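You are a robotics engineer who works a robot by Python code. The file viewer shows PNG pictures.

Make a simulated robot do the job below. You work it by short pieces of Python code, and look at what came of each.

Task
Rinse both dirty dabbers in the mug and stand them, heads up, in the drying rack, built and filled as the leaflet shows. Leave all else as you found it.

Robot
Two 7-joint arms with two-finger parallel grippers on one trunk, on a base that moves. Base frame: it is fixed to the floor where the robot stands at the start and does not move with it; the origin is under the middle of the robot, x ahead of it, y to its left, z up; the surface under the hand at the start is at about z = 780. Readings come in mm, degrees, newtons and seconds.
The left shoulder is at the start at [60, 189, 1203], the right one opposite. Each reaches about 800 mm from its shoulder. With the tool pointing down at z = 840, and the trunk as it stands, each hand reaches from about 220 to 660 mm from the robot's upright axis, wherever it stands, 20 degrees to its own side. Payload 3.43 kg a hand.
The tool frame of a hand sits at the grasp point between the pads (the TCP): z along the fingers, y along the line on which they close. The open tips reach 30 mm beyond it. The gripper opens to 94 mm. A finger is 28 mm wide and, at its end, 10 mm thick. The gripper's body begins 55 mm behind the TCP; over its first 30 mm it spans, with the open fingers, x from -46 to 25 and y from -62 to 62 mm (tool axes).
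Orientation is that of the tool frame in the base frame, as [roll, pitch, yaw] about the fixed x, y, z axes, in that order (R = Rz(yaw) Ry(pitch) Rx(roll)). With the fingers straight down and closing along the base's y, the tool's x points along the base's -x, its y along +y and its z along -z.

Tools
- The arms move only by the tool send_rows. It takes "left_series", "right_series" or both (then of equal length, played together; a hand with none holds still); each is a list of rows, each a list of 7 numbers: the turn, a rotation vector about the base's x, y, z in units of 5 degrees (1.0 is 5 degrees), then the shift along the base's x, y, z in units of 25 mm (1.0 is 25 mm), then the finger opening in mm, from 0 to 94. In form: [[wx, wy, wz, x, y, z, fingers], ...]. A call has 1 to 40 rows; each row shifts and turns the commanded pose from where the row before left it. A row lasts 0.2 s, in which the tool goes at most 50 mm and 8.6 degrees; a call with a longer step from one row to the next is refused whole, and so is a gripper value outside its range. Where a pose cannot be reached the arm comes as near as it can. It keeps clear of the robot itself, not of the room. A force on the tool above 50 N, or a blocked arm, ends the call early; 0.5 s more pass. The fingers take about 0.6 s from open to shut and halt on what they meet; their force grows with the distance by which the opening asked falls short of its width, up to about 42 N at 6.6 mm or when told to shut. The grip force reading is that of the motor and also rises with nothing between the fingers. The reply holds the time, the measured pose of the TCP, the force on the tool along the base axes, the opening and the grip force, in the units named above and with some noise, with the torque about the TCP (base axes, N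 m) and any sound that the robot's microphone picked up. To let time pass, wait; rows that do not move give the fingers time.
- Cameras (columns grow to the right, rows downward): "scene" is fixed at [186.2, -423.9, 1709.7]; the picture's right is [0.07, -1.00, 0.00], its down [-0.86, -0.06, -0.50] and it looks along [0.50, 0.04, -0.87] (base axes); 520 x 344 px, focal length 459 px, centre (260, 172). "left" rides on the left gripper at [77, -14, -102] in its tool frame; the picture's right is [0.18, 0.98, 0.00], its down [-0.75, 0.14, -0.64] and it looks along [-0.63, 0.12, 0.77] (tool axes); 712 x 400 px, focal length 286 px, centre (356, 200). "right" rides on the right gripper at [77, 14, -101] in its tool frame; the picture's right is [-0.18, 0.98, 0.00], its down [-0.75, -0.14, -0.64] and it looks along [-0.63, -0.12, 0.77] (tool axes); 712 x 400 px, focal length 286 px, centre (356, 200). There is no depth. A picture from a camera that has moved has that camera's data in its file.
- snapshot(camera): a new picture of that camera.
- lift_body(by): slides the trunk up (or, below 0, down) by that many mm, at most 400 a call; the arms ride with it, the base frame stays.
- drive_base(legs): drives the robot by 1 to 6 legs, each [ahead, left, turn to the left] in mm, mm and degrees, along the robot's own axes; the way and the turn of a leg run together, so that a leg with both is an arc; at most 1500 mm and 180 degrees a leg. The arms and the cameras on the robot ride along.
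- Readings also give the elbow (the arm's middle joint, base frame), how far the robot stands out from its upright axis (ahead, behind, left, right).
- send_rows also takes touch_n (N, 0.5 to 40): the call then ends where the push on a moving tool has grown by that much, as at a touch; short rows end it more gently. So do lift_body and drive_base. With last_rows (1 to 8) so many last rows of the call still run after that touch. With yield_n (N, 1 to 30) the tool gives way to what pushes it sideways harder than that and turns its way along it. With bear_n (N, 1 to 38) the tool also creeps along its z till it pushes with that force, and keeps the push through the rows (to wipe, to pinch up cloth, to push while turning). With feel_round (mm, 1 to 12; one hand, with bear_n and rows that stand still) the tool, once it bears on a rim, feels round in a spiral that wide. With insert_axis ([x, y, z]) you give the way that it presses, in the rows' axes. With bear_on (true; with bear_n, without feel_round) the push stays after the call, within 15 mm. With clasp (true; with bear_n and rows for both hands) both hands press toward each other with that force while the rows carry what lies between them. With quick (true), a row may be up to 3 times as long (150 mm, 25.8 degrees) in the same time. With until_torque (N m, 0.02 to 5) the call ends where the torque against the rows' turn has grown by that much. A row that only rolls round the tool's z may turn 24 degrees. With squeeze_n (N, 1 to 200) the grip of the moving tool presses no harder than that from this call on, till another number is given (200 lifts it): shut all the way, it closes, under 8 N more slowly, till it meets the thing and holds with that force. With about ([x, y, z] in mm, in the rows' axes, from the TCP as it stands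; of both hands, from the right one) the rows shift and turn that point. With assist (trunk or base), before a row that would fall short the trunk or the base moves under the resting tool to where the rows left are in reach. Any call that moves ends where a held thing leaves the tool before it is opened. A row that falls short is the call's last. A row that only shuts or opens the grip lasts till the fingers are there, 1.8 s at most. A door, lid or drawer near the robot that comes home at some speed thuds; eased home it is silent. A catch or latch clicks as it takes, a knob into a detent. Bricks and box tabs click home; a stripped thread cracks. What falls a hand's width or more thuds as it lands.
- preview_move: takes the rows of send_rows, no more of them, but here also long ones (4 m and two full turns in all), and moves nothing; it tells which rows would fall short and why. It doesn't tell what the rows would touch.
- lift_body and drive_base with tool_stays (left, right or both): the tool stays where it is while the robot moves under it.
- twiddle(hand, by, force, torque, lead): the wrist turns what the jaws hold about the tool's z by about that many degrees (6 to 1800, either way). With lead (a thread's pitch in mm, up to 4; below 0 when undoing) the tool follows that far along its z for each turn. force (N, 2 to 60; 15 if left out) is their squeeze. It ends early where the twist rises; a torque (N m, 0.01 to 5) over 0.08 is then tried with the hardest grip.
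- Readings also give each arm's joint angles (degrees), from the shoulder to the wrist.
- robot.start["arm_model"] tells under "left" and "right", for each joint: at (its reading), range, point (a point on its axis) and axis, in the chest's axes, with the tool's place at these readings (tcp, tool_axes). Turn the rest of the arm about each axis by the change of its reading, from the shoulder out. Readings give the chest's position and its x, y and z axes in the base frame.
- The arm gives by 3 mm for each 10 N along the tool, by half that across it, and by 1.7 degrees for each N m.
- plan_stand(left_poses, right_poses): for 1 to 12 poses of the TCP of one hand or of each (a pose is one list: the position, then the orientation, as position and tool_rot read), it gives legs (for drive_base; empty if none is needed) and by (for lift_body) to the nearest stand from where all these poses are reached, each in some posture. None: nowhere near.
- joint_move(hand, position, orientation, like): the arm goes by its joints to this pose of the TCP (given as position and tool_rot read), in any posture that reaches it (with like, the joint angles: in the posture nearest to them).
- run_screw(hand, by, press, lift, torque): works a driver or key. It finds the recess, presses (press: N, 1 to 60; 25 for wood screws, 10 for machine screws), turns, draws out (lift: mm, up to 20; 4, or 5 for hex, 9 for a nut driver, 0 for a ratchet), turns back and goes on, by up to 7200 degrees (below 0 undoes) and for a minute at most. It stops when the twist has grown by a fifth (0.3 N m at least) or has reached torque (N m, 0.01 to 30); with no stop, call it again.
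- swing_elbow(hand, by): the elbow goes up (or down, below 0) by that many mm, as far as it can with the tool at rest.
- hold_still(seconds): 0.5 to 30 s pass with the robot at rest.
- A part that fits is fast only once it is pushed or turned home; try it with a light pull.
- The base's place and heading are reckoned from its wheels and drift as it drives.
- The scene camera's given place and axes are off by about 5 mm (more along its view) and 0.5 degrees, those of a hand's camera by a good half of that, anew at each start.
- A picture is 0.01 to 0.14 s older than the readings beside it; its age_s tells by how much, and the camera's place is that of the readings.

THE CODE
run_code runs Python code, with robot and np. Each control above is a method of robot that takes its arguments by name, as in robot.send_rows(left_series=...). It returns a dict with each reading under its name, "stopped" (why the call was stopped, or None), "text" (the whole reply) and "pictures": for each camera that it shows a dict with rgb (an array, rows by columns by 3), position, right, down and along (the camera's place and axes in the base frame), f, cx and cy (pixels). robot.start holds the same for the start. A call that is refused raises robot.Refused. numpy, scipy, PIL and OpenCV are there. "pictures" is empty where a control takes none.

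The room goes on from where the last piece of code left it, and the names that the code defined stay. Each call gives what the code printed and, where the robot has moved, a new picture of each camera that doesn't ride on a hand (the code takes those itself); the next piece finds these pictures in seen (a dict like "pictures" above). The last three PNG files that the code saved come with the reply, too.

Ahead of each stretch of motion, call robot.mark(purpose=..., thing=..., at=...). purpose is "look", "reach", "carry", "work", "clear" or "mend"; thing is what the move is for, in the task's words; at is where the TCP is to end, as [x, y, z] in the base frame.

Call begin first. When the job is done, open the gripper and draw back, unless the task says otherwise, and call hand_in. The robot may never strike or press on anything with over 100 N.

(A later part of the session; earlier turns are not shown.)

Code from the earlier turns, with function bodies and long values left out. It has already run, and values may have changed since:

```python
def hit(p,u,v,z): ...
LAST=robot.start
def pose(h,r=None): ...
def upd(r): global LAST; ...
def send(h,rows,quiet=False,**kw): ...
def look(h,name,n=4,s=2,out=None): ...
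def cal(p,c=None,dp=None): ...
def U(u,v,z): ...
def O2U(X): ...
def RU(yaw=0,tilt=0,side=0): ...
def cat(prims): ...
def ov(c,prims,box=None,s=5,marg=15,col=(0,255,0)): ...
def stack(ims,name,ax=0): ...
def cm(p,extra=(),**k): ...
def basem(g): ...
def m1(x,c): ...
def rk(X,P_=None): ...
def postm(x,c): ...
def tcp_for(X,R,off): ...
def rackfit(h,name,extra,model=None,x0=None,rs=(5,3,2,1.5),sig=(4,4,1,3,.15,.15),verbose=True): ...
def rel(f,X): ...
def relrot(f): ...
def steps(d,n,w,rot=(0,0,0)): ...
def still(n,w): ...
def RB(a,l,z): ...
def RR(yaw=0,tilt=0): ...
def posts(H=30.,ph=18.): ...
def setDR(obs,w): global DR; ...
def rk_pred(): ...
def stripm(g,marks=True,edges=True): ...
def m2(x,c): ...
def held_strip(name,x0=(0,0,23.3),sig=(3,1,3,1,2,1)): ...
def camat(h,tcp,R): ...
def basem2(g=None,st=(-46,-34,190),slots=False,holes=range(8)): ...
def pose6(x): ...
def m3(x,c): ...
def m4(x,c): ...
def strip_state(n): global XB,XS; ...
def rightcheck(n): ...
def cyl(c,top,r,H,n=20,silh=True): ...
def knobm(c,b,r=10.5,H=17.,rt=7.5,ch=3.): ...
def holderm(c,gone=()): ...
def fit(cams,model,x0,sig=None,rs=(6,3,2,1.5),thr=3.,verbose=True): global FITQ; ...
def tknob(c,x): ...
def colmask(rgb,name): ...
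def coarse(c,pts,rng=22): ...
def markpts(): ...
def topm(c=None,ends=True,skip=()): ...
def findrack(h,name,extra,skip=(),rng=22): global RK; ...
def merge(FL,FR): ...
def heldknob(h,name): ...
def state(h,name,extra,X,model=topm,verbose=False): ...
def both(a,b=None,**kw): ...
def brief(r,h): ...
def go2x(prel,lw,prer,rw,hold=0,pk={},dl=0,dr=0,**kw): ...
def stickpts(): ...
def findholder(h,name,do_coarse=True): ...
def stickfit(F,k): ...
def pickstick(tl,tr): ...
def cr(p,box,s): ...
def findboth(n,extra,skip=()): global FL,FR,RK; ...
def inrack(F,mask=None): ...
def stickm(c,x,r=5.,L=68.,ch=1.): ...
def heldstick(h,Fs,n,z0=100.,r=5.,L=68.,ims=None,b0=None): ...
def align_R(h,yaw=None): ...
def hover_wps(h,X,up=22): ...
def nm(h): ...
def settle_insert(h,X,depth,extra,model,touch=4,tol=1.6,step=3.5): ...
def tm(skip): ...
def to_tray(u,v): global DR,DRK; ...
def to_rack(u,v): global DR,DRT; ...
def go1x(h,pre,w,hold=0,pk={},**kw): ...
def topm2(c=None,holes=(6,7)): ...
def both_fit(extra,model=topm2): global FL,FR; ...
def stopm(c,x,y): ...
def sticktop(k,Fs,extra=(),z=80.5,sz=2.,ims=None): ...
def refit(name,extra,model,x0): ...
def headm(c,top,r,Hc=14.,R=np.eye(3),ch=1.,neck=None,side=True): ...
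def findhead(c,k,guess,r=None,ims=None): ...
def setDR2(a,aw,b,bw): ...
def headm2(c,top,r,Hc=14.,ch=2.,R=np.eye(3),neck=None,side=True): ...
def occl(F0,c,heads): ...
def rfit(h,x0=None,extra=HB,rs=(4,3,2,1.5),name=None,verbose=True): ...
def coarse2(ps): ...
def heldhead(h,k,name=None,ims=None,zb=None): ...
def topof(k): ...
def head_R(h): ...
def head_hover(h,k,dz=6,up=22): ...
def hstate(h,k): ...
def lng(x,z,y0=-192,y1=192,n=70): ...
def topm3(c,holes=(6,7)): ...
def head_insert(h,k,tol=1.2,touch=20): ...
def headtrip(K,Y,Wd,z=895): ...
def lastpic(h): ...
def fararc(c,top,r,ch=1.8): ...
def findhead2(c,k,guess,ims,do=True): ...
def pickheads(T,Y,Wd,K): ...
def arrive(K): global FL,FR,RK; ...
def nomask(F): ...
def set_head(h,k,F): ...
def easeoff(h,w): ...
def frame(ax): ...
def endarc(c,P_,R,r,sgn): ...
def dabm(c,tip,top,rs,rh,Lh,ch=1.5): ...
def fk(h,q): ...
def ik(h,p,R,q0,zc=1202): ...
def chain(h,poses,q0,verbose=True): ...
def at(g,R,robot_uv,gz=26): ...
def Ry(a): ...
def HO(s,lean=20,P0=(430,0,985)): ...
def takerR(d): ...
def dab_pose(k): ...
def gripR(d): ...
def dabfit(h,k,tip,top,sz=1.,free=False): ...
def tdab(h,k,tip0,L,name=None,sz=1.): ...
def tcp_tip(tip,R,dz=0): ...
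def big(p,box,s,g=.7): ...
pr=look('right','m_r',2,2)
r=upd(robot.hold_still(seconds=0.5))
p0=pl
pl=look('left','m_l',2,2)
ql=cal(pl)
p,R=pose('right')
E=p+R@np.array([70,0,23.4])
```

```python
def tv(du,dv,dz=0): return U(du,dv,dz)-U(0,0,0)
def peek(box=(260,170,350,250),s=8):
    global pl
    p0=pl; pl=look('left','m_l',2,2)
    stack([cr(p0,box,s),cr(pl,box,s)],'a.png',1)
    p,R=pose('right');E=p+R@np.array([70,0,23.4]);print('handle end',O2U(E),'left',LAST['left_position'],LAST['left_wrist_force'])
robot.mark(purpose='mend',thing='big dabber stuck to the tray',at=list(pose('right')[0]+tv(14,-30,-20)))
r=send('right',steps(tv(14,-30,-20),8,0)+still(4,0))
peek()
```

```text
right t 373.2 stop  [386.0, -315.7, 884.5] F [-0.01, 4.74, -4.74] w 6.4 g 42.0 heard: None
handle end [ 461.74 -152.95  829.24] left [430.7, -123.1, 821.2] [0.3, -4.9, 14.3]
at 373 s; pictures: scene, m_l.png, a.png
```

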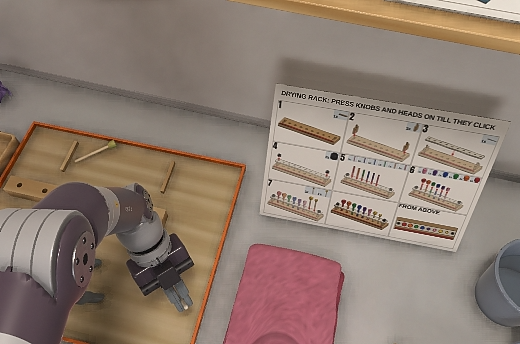

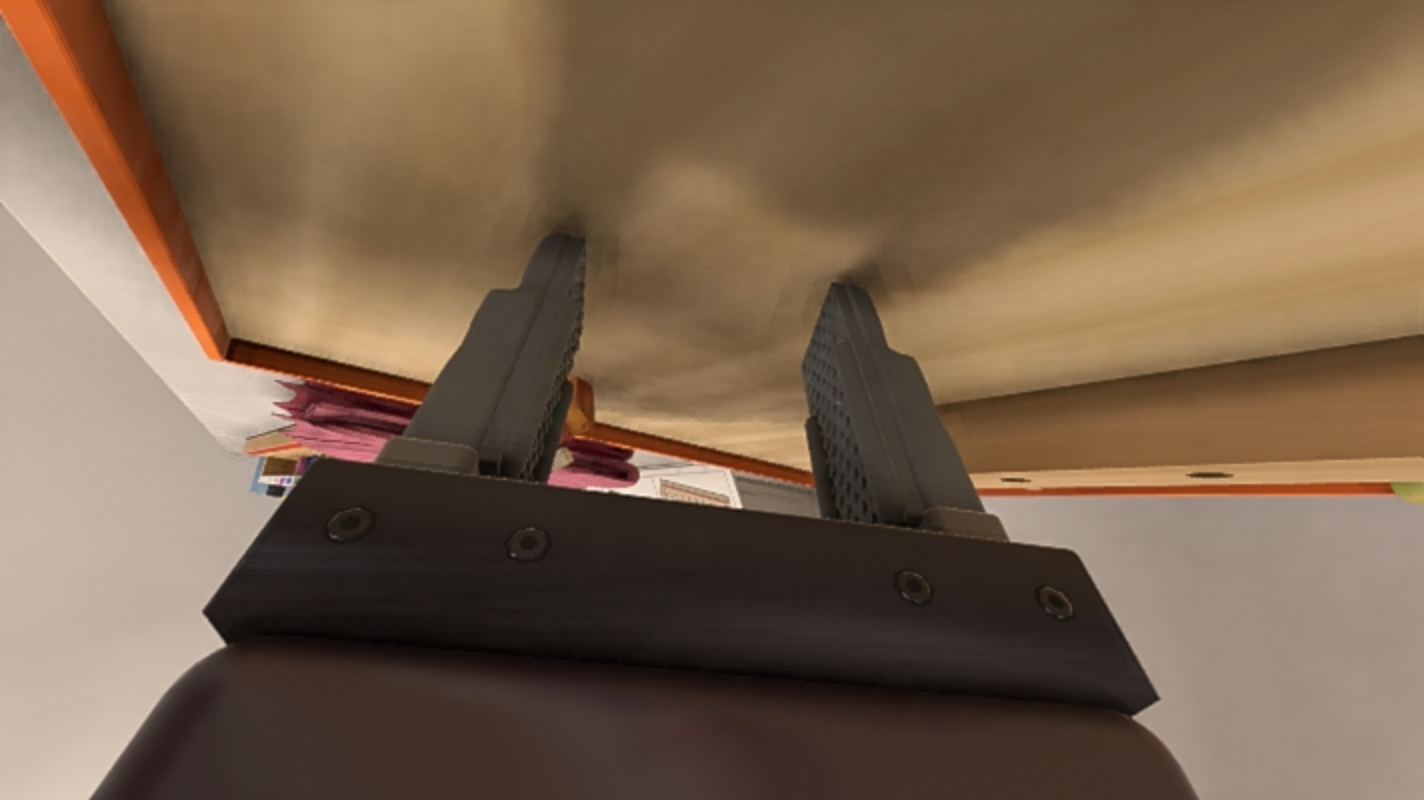

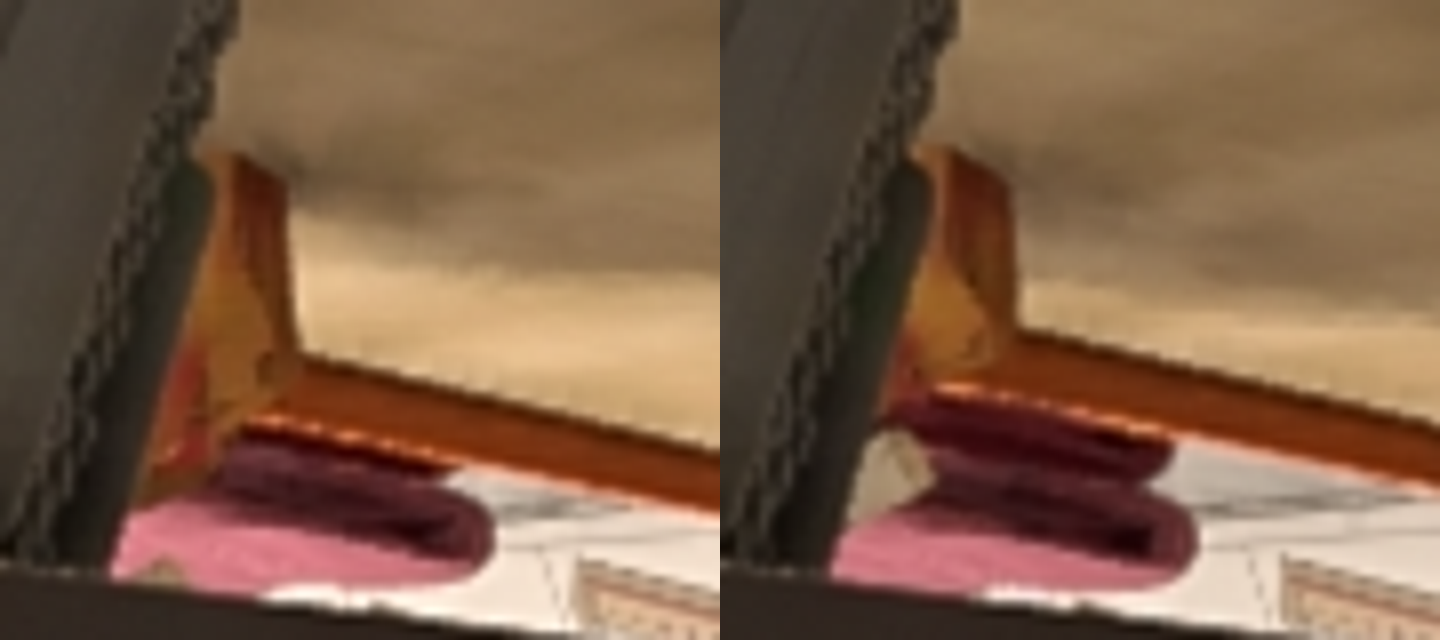

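```python
r=upd(robot.hold_still(seconds=3))
print(r['left_mean force'],r['right_mean force'])
peek()
```

```text
[0.21, -5.49, 13.59] [0.23, 4.76, -4.71]
handle end [ 462.25 -153.44  829.06] left [430.6, -123.1, 820.9] [0.4, -5.3, 13.5]
at 379 s; pictures: scene, m_l.png, a.png
```

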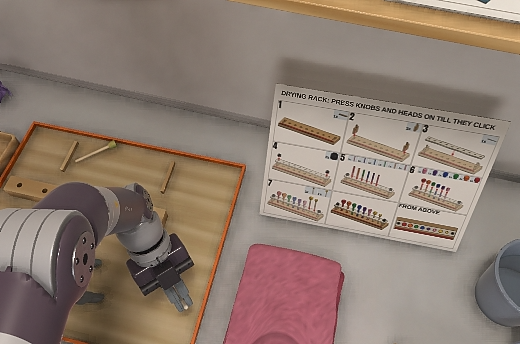

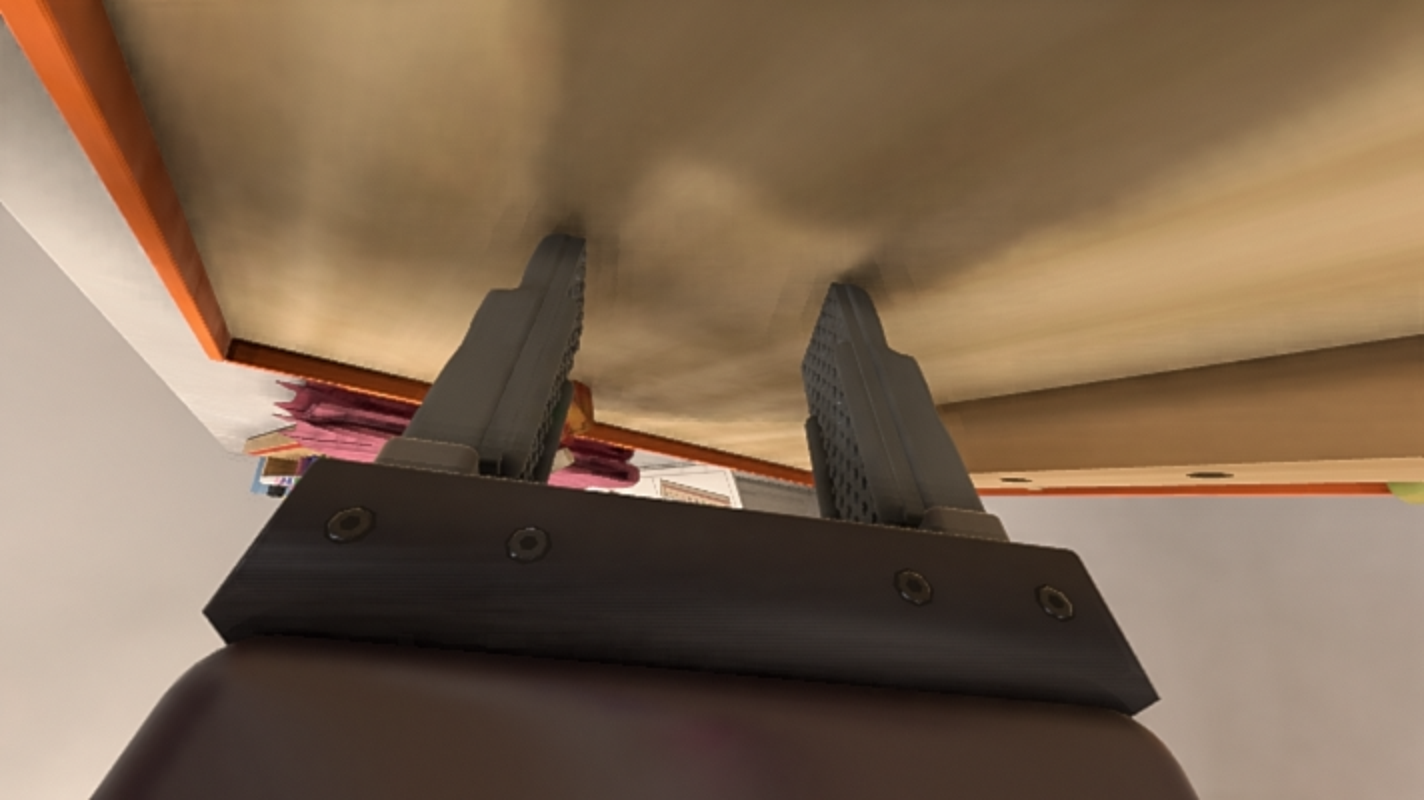

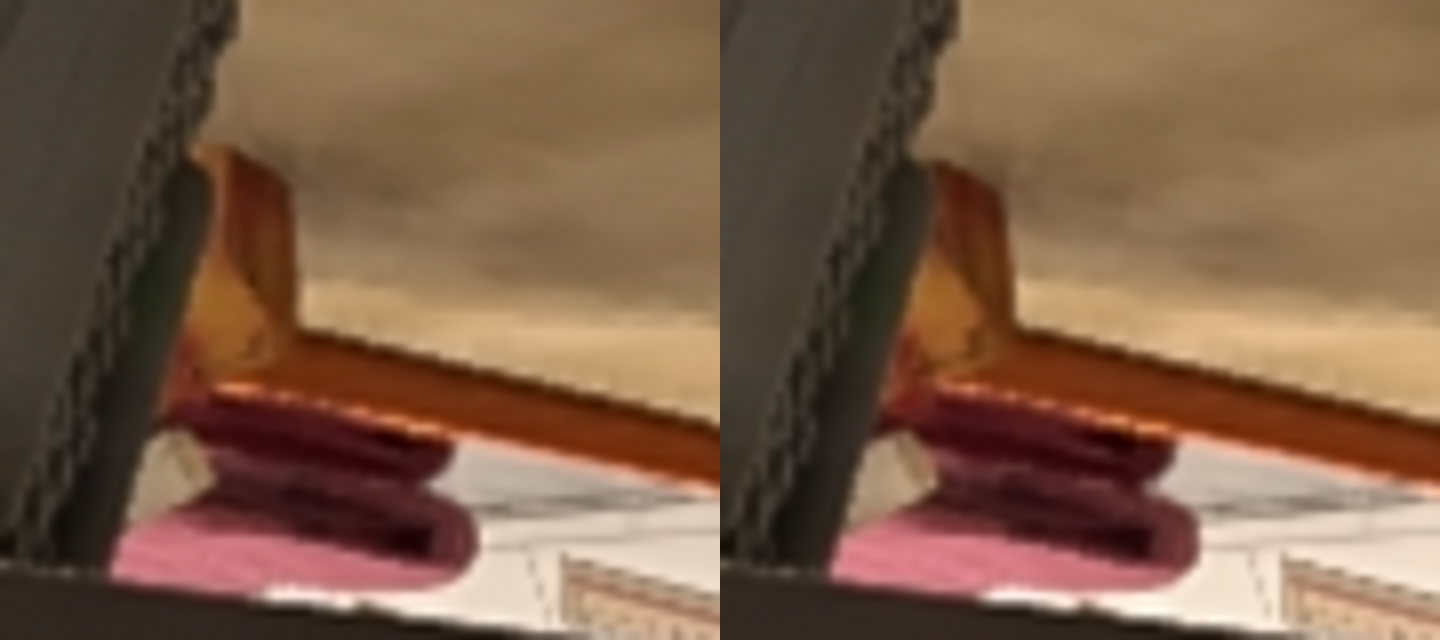

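```python
def foot(px):
    q=cal(pl); print('foot',O2U(hit(q,*px,789)))
r=send('right',steps(tv(14,-22,-8),8,0)+still(8,0))
peek()
```

```text
right t 384.7 stop  [392.6, -339.9, 876.3] F [-2.16, 5.15, -4.75] w 6.4 g 41.5 heard: None
handle end [ 473.97 -174.97  820.87] left [430.7, -122.9, 820.8] [-0.1, -5.7, 13.0]
at 385 s; pictures: scene, m_l.png, a.png
```

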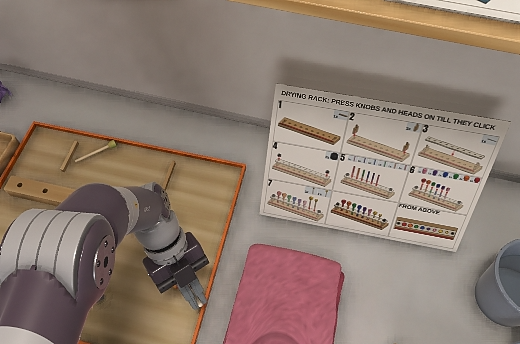

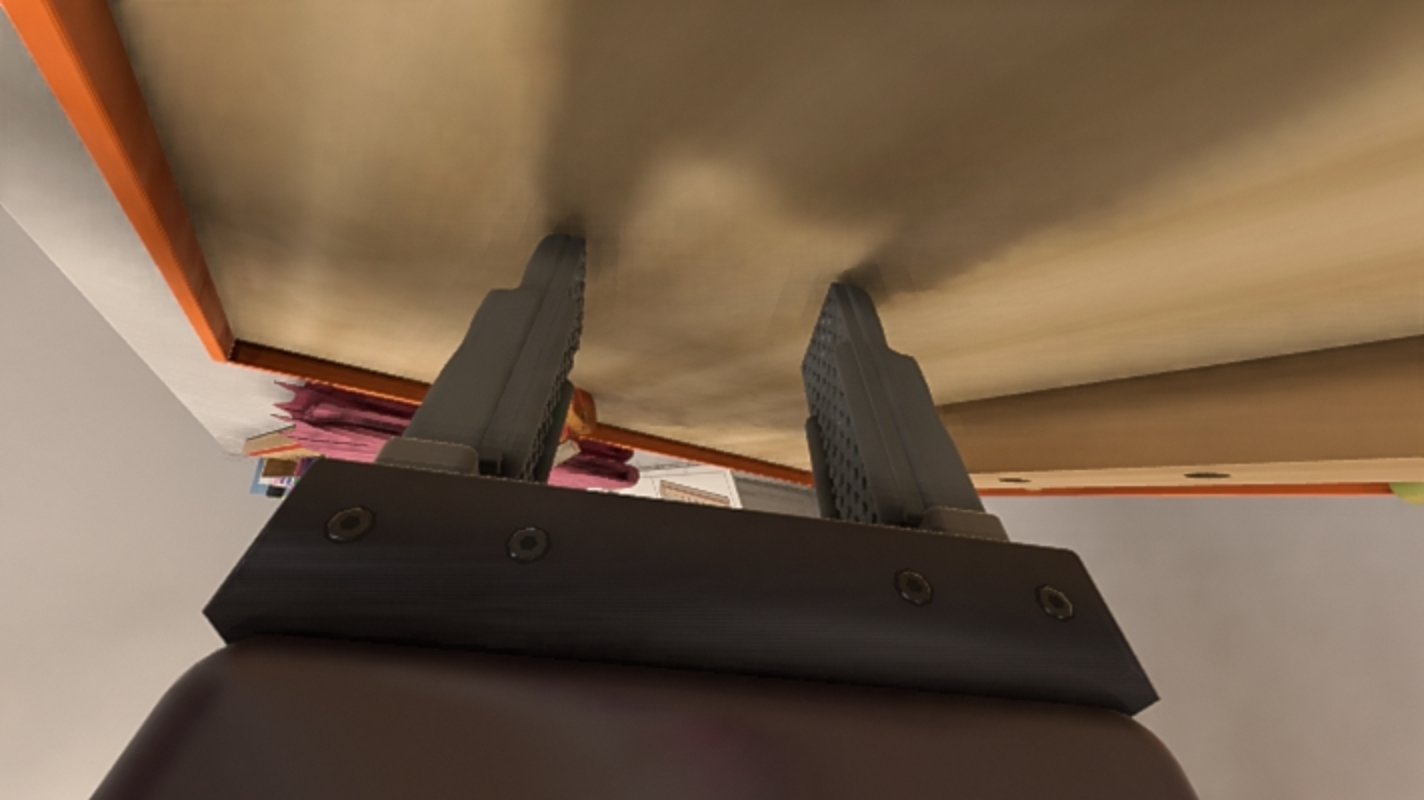

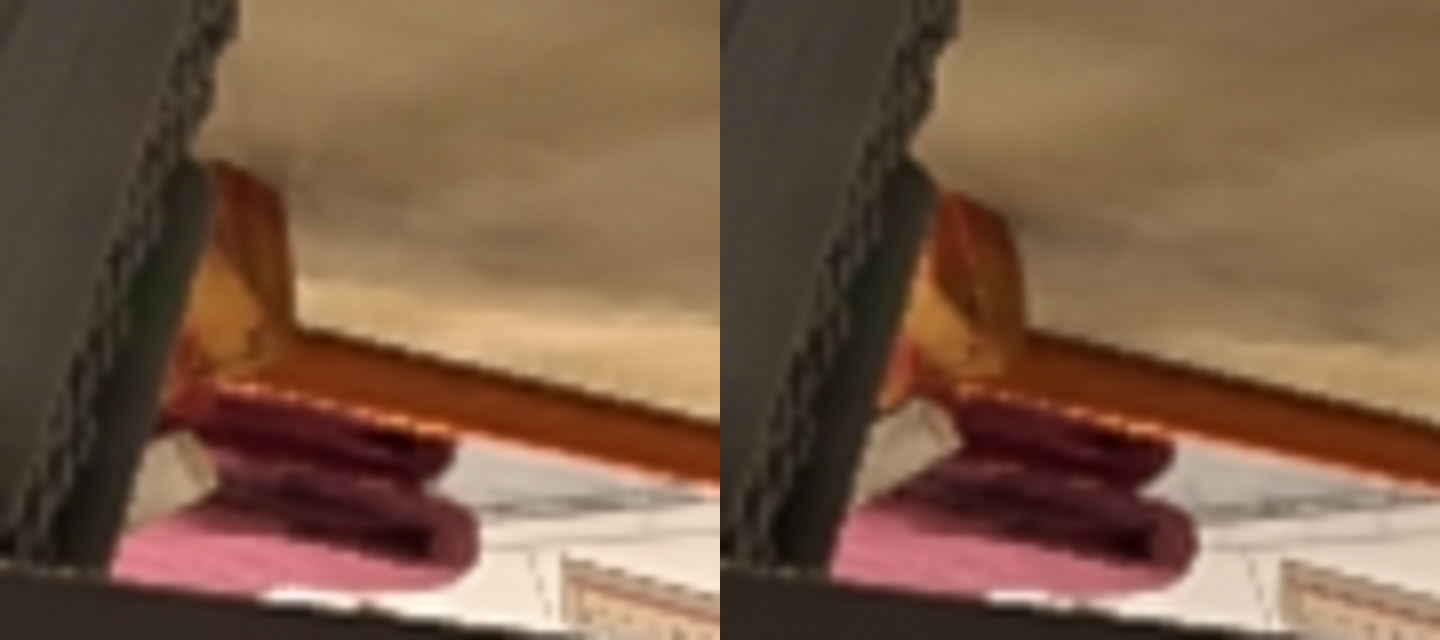

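```python
foot((291,195));foot((293,210.5))
r=send('right',steps(tv(18,-32,0),24,0)+still(8,0))
peek()
```

```text
foot [ 464.9  -154.47  789.  ]
foot [ 501.2  -229.03  789.  ]
right t 393.8 stop  [402.8, -375.7, 877.3] F [-1.15, 5.13, -4.66] w 6.5 g 41.9 heard: None
handle end [ 492.62 -207.19  821.87] left [430.7, -123.0, 820.8] [0.7, -4.0, 12.5]
at 394 s; pictures: scene, m_l.png, a.png
```

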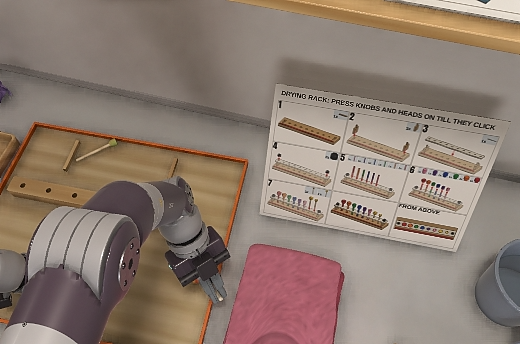

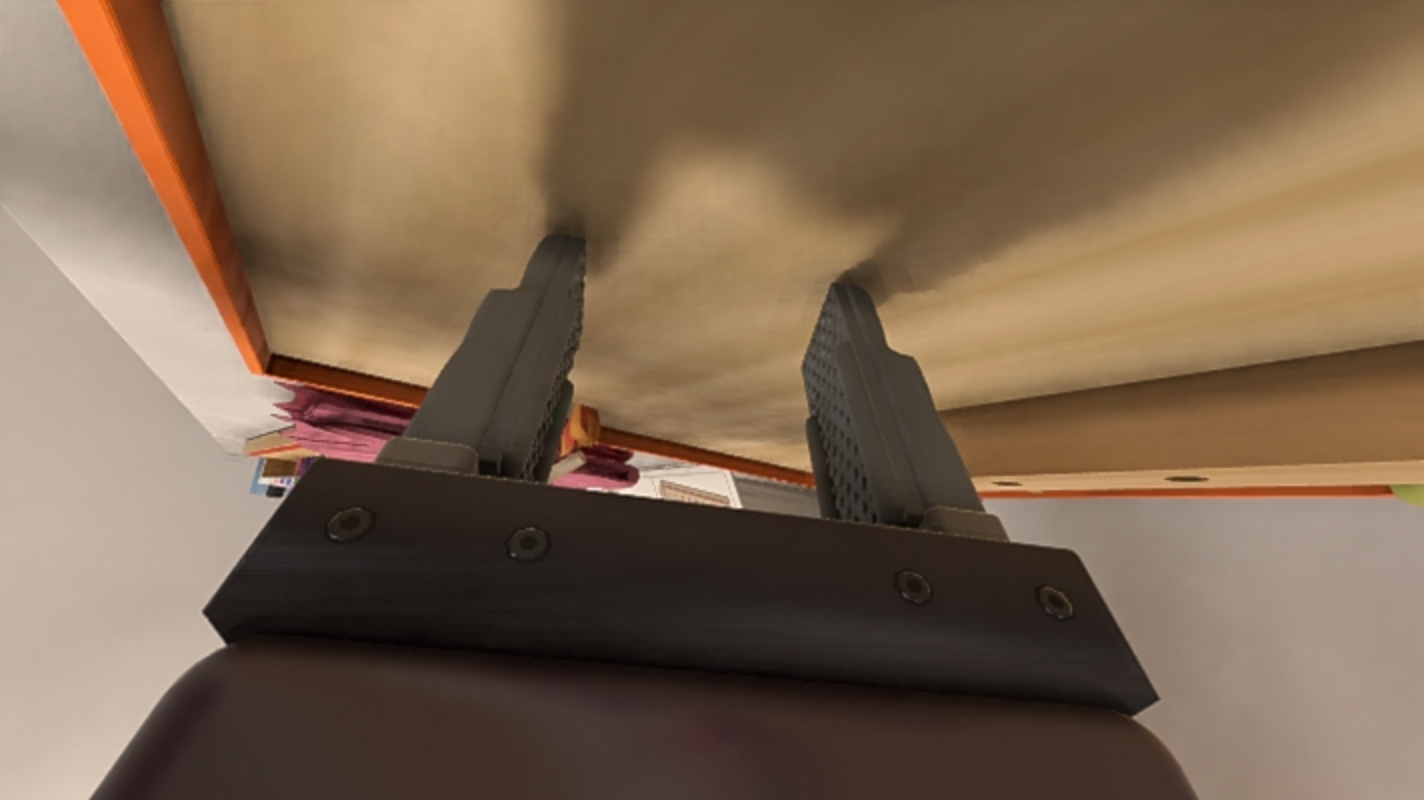

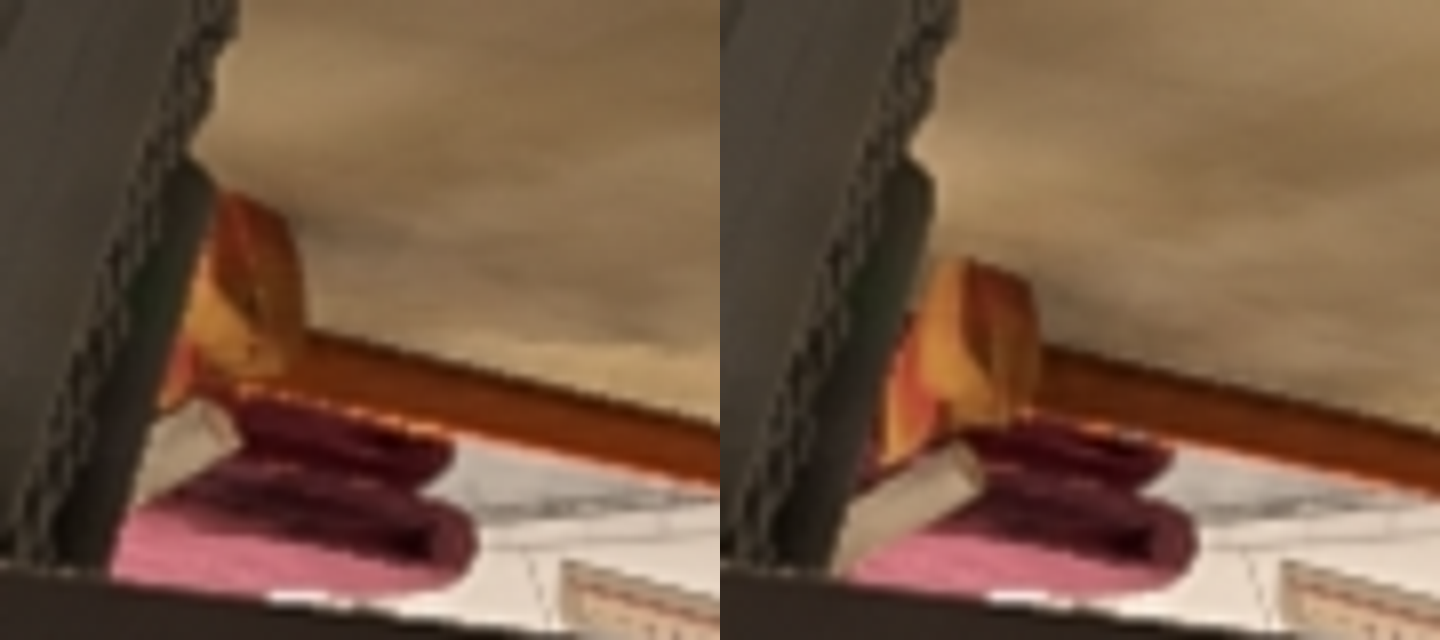

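```python
foot((293,203));foot((302,213))
def traypos():
    s=look('scene','m_s',2,2); return s
a=steps((0,0,-3),2,60)+still(26,60)
b=still(2,0)+steps(tv(0,-30,3),20,0)+still(6,0)
r=both(a,b)
peek((250,180,340,260))
```

```text
foot [ 482.16 -187.41  789.  ]
foot [ 515.36 -231.89  789.  ]
left t 402.1 stop  [430.7, -123.6, 820.7] F [-1.25, -4.05, 23.37] w 60.1 g 0.0 heard: None
right t 402.1 stop  [395.4, -406.2, 877.6] F [-0.2, 5.09, -4.81] w 6.5 g 41.7 heard: None
handle end [ 492.95 -238.47  822.25] left [430.7, -123.6, 820.7] [-2.2, -3.7, 23.1]
at 402 s; pictures: scene, m_l.png, a.png
```

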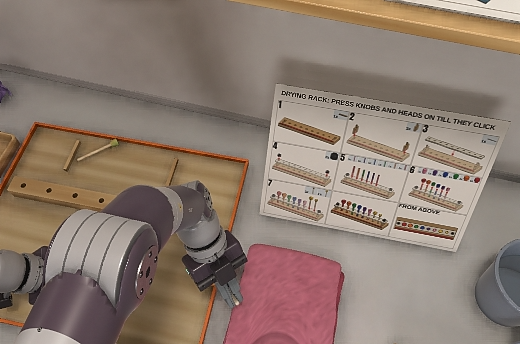

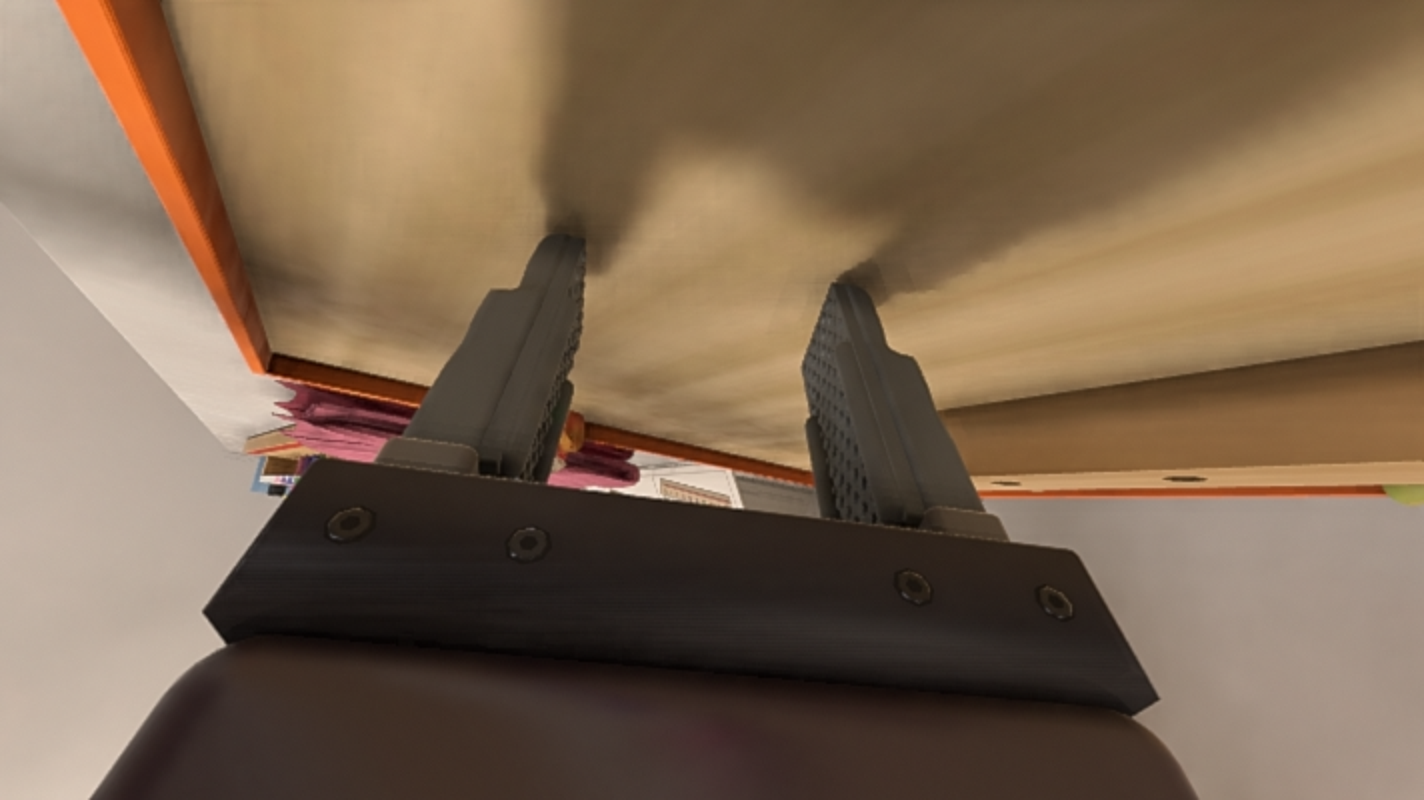

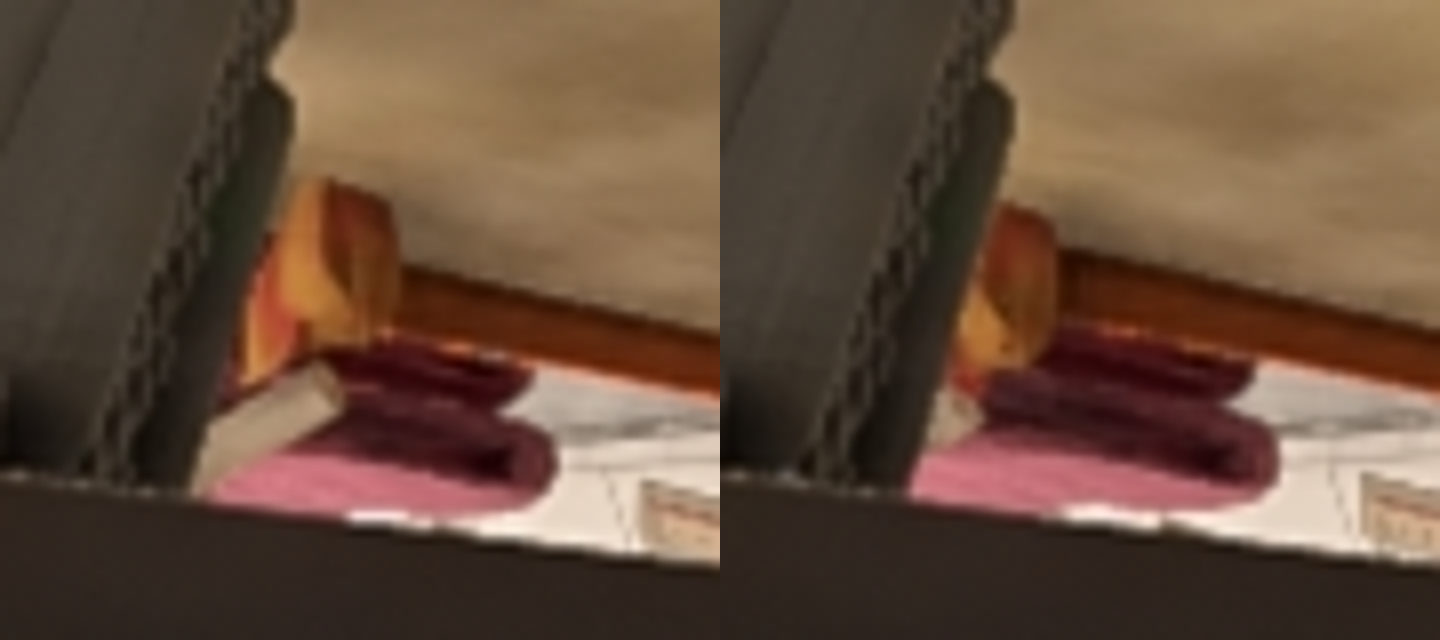

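```python
r=send('right',steps(tv(5,-26,12),20,0)+still(8,0))
peek((250,180,340,260))
pr=look('right','m_r',2,2)
```

```text
right t 407.5 stop stopped in row 12 (left hand): the force on the tool passed  [394.9, -418.0, 884.8] F [0.9, 3.8, -5.4] w 6.4 g 41.9 heard: None
handle end [ 495.01 -249.99  829.28] left [432.6, -124.2, 822.5] [0.2, -1.8, 4.5]
at 408 s; hardest force stop 64 N; pictures: scene, m_l.png, a.png, m_r.png
```

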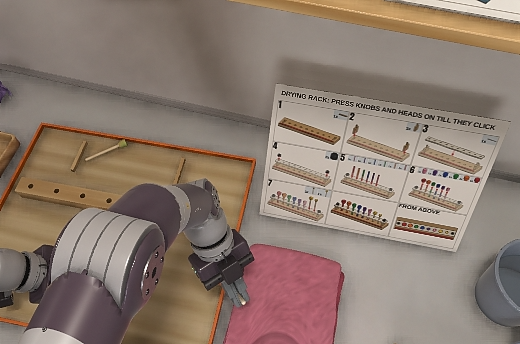

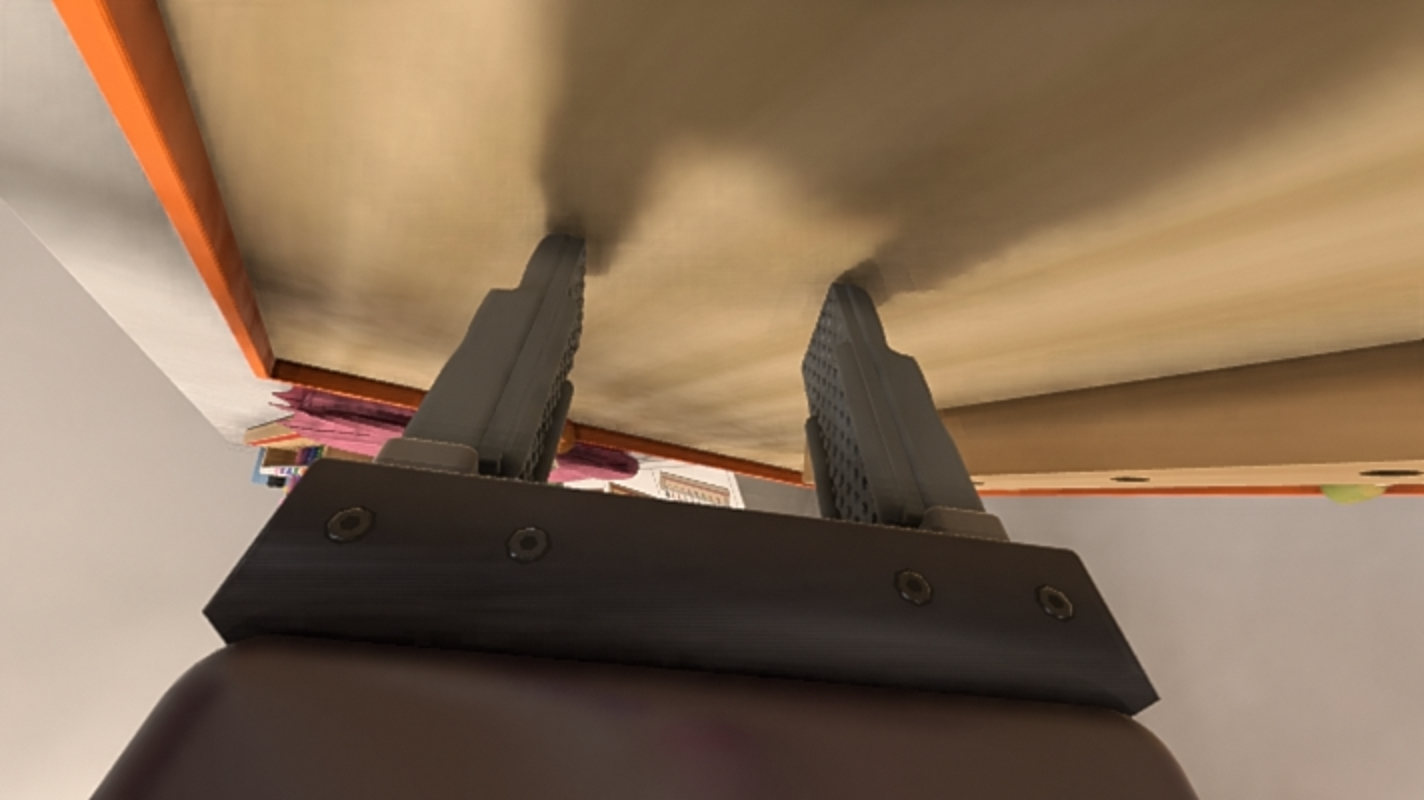

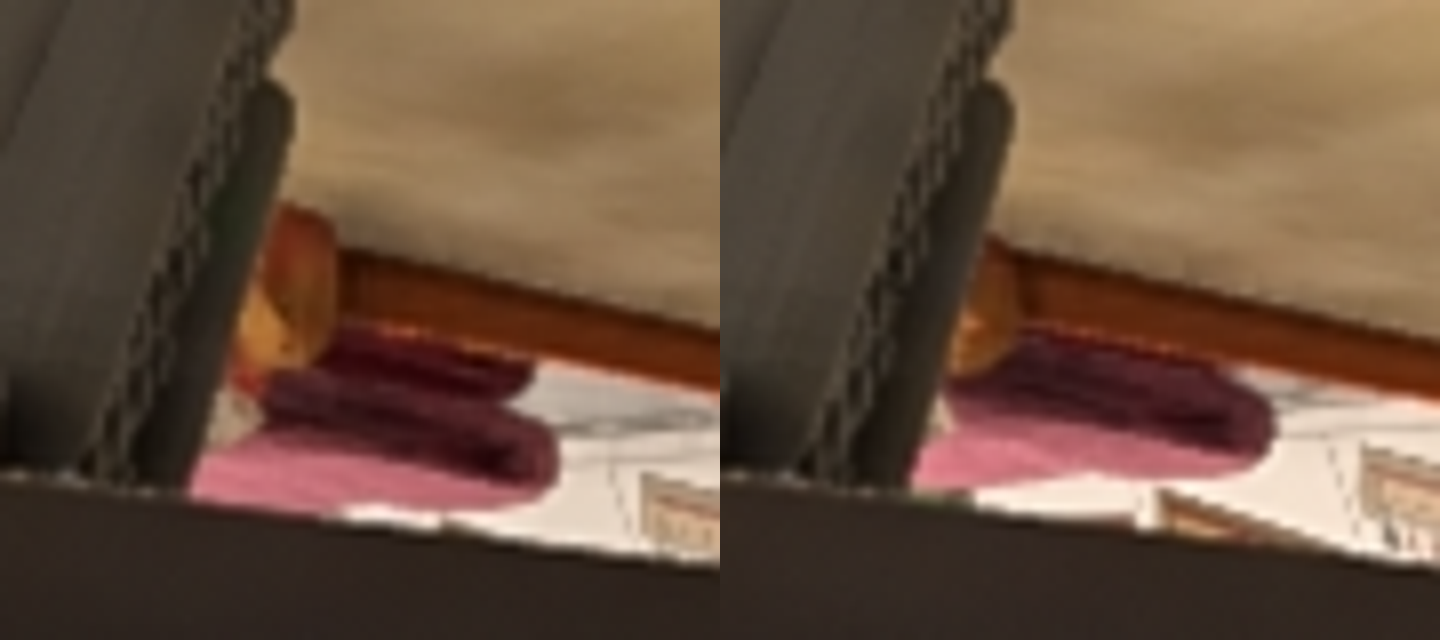

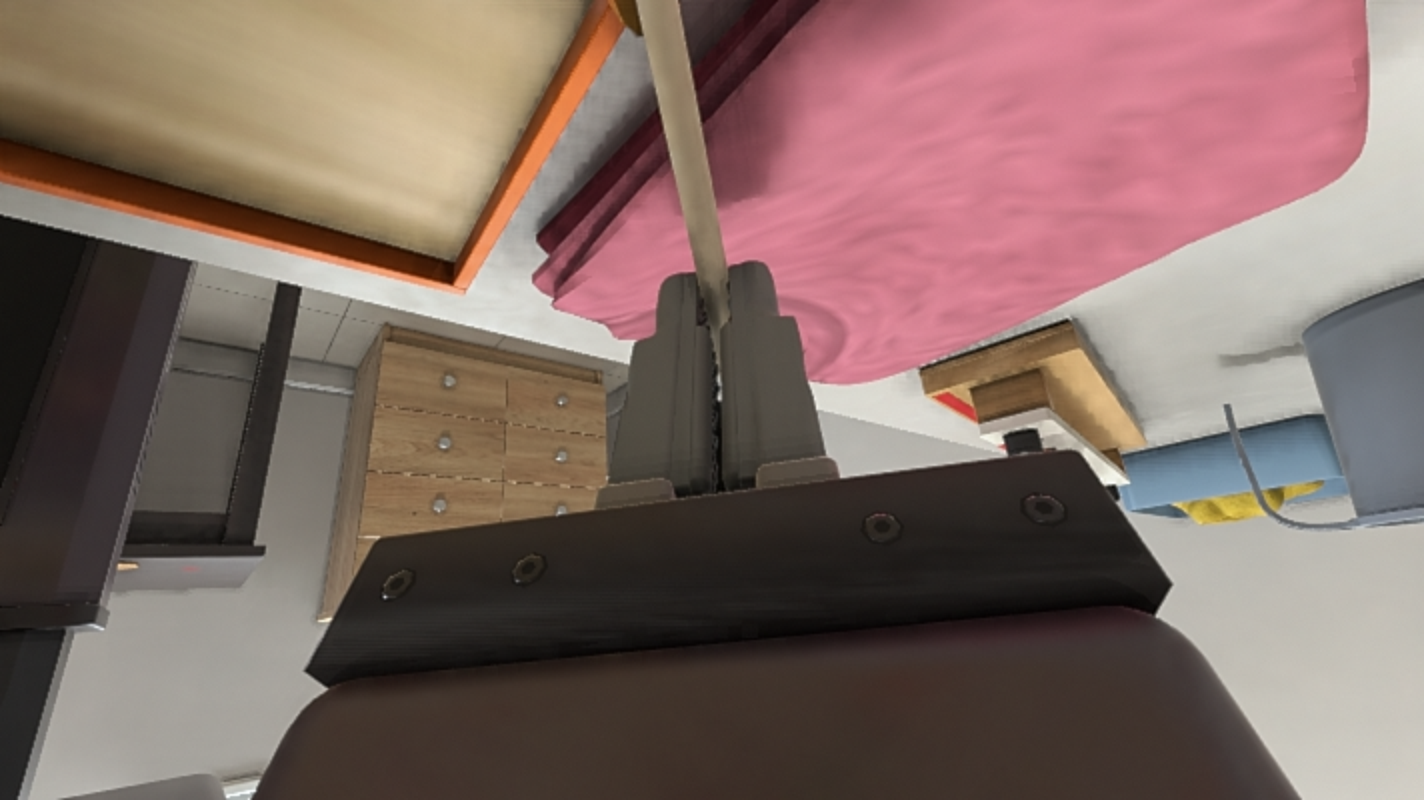

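```python
Rl=RU(-75,35) if 'RU' in globals() else None
pL,RL=pose('left');print(O2U(pL),O2U(pL+RL@np.array([0,0,30])))
tipc=U(468,-150,0)
tl=tipc-Rl@np.array([0,0,30]); tl[2]=826
pR,RR_=pose('right')
robot.mark(purpose='mend',thing='tray (hold it down beside the stuck dabber)',at=list(tl))
r=go2x([],[(pL+[0,-10,22],RL,60),(tl+[0,15,18],Rl,60),(tl,Rl,60)],[],[(pR+tv(-2,6,-9),RR_,0)],dl=2,hold=1,pk=dict(v=30))
pl=look('left','m_l',2,2)
```

```text
[427.88   7.25 822.5 ] [436.25  -8.6  798.45]
left t 411.0 stop  [431.2, -269.1, 823.9] F [-0.2, 0.0, 0.8] w 60.1 g 0.0 heard: None
right t 411.0 stop  [393.3, -412.5, 875.3] F [0.7, 2.1, -4.6] w 6.4 g 41.7 heard: None
at 411 s; pictures: scene, m_l.png
```

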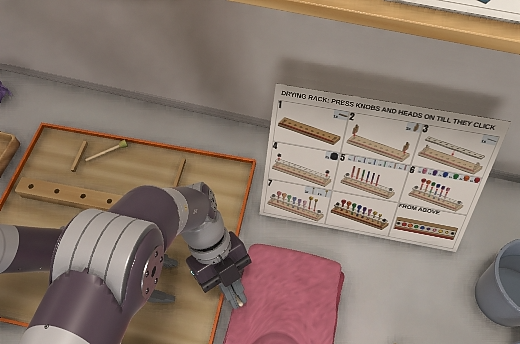

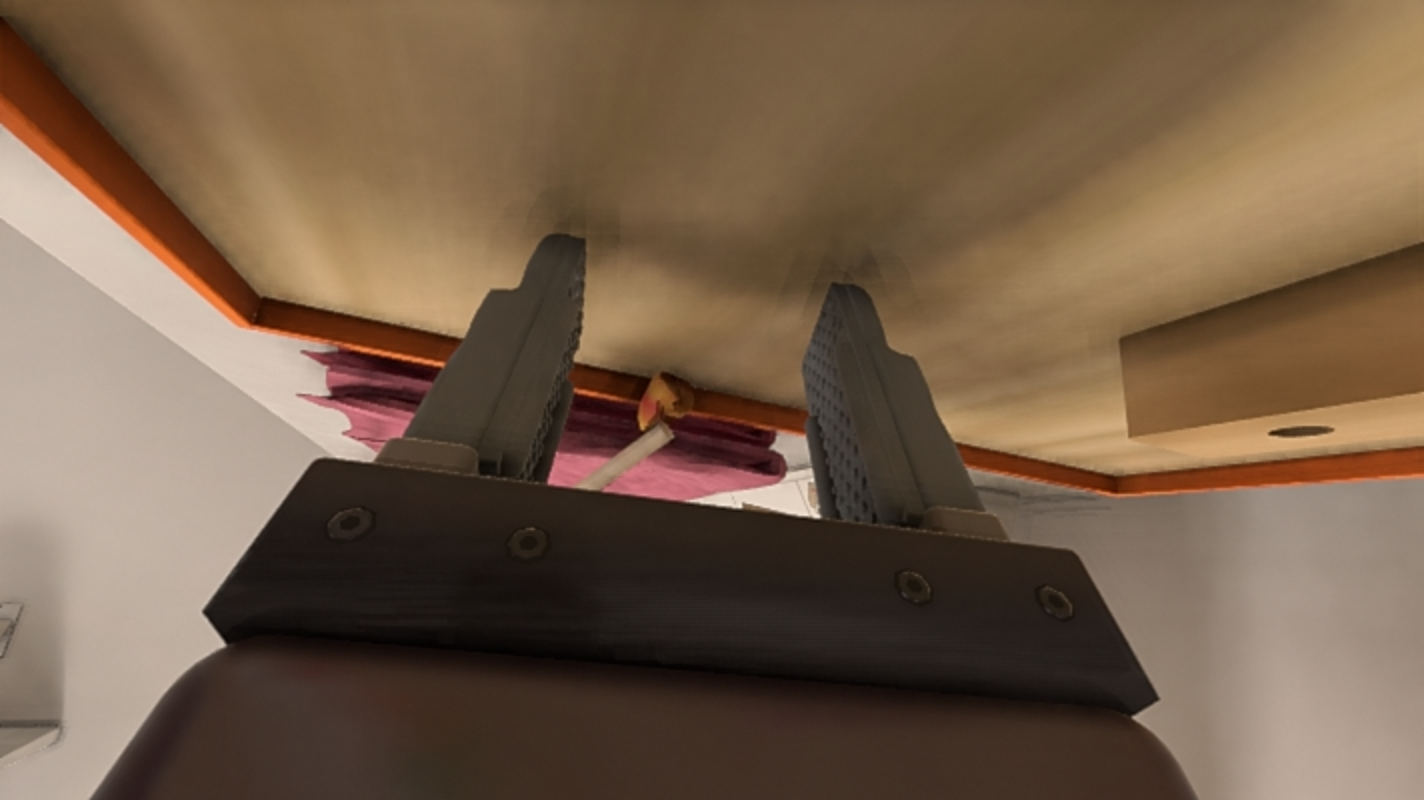

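```python
r=send('left',steps((0,0,-10),5,60),touch_n=10)
peek((300,170,370,230),10)
```

```text
left t 415.2 stop stopped in row 5 (left hand): the force on the tool changed  [431.9, -269.0, 819.9] F [0.6, 0.0, 0.0] w 60.1 g 0.1 heard: None
handle end [ 493.35 -244.73  818.93] left [431.9, -269.0, 819.9] [0.6, 0.0, 0.0]
at 415 s; pictures: scene, m_l.png, a.png
```

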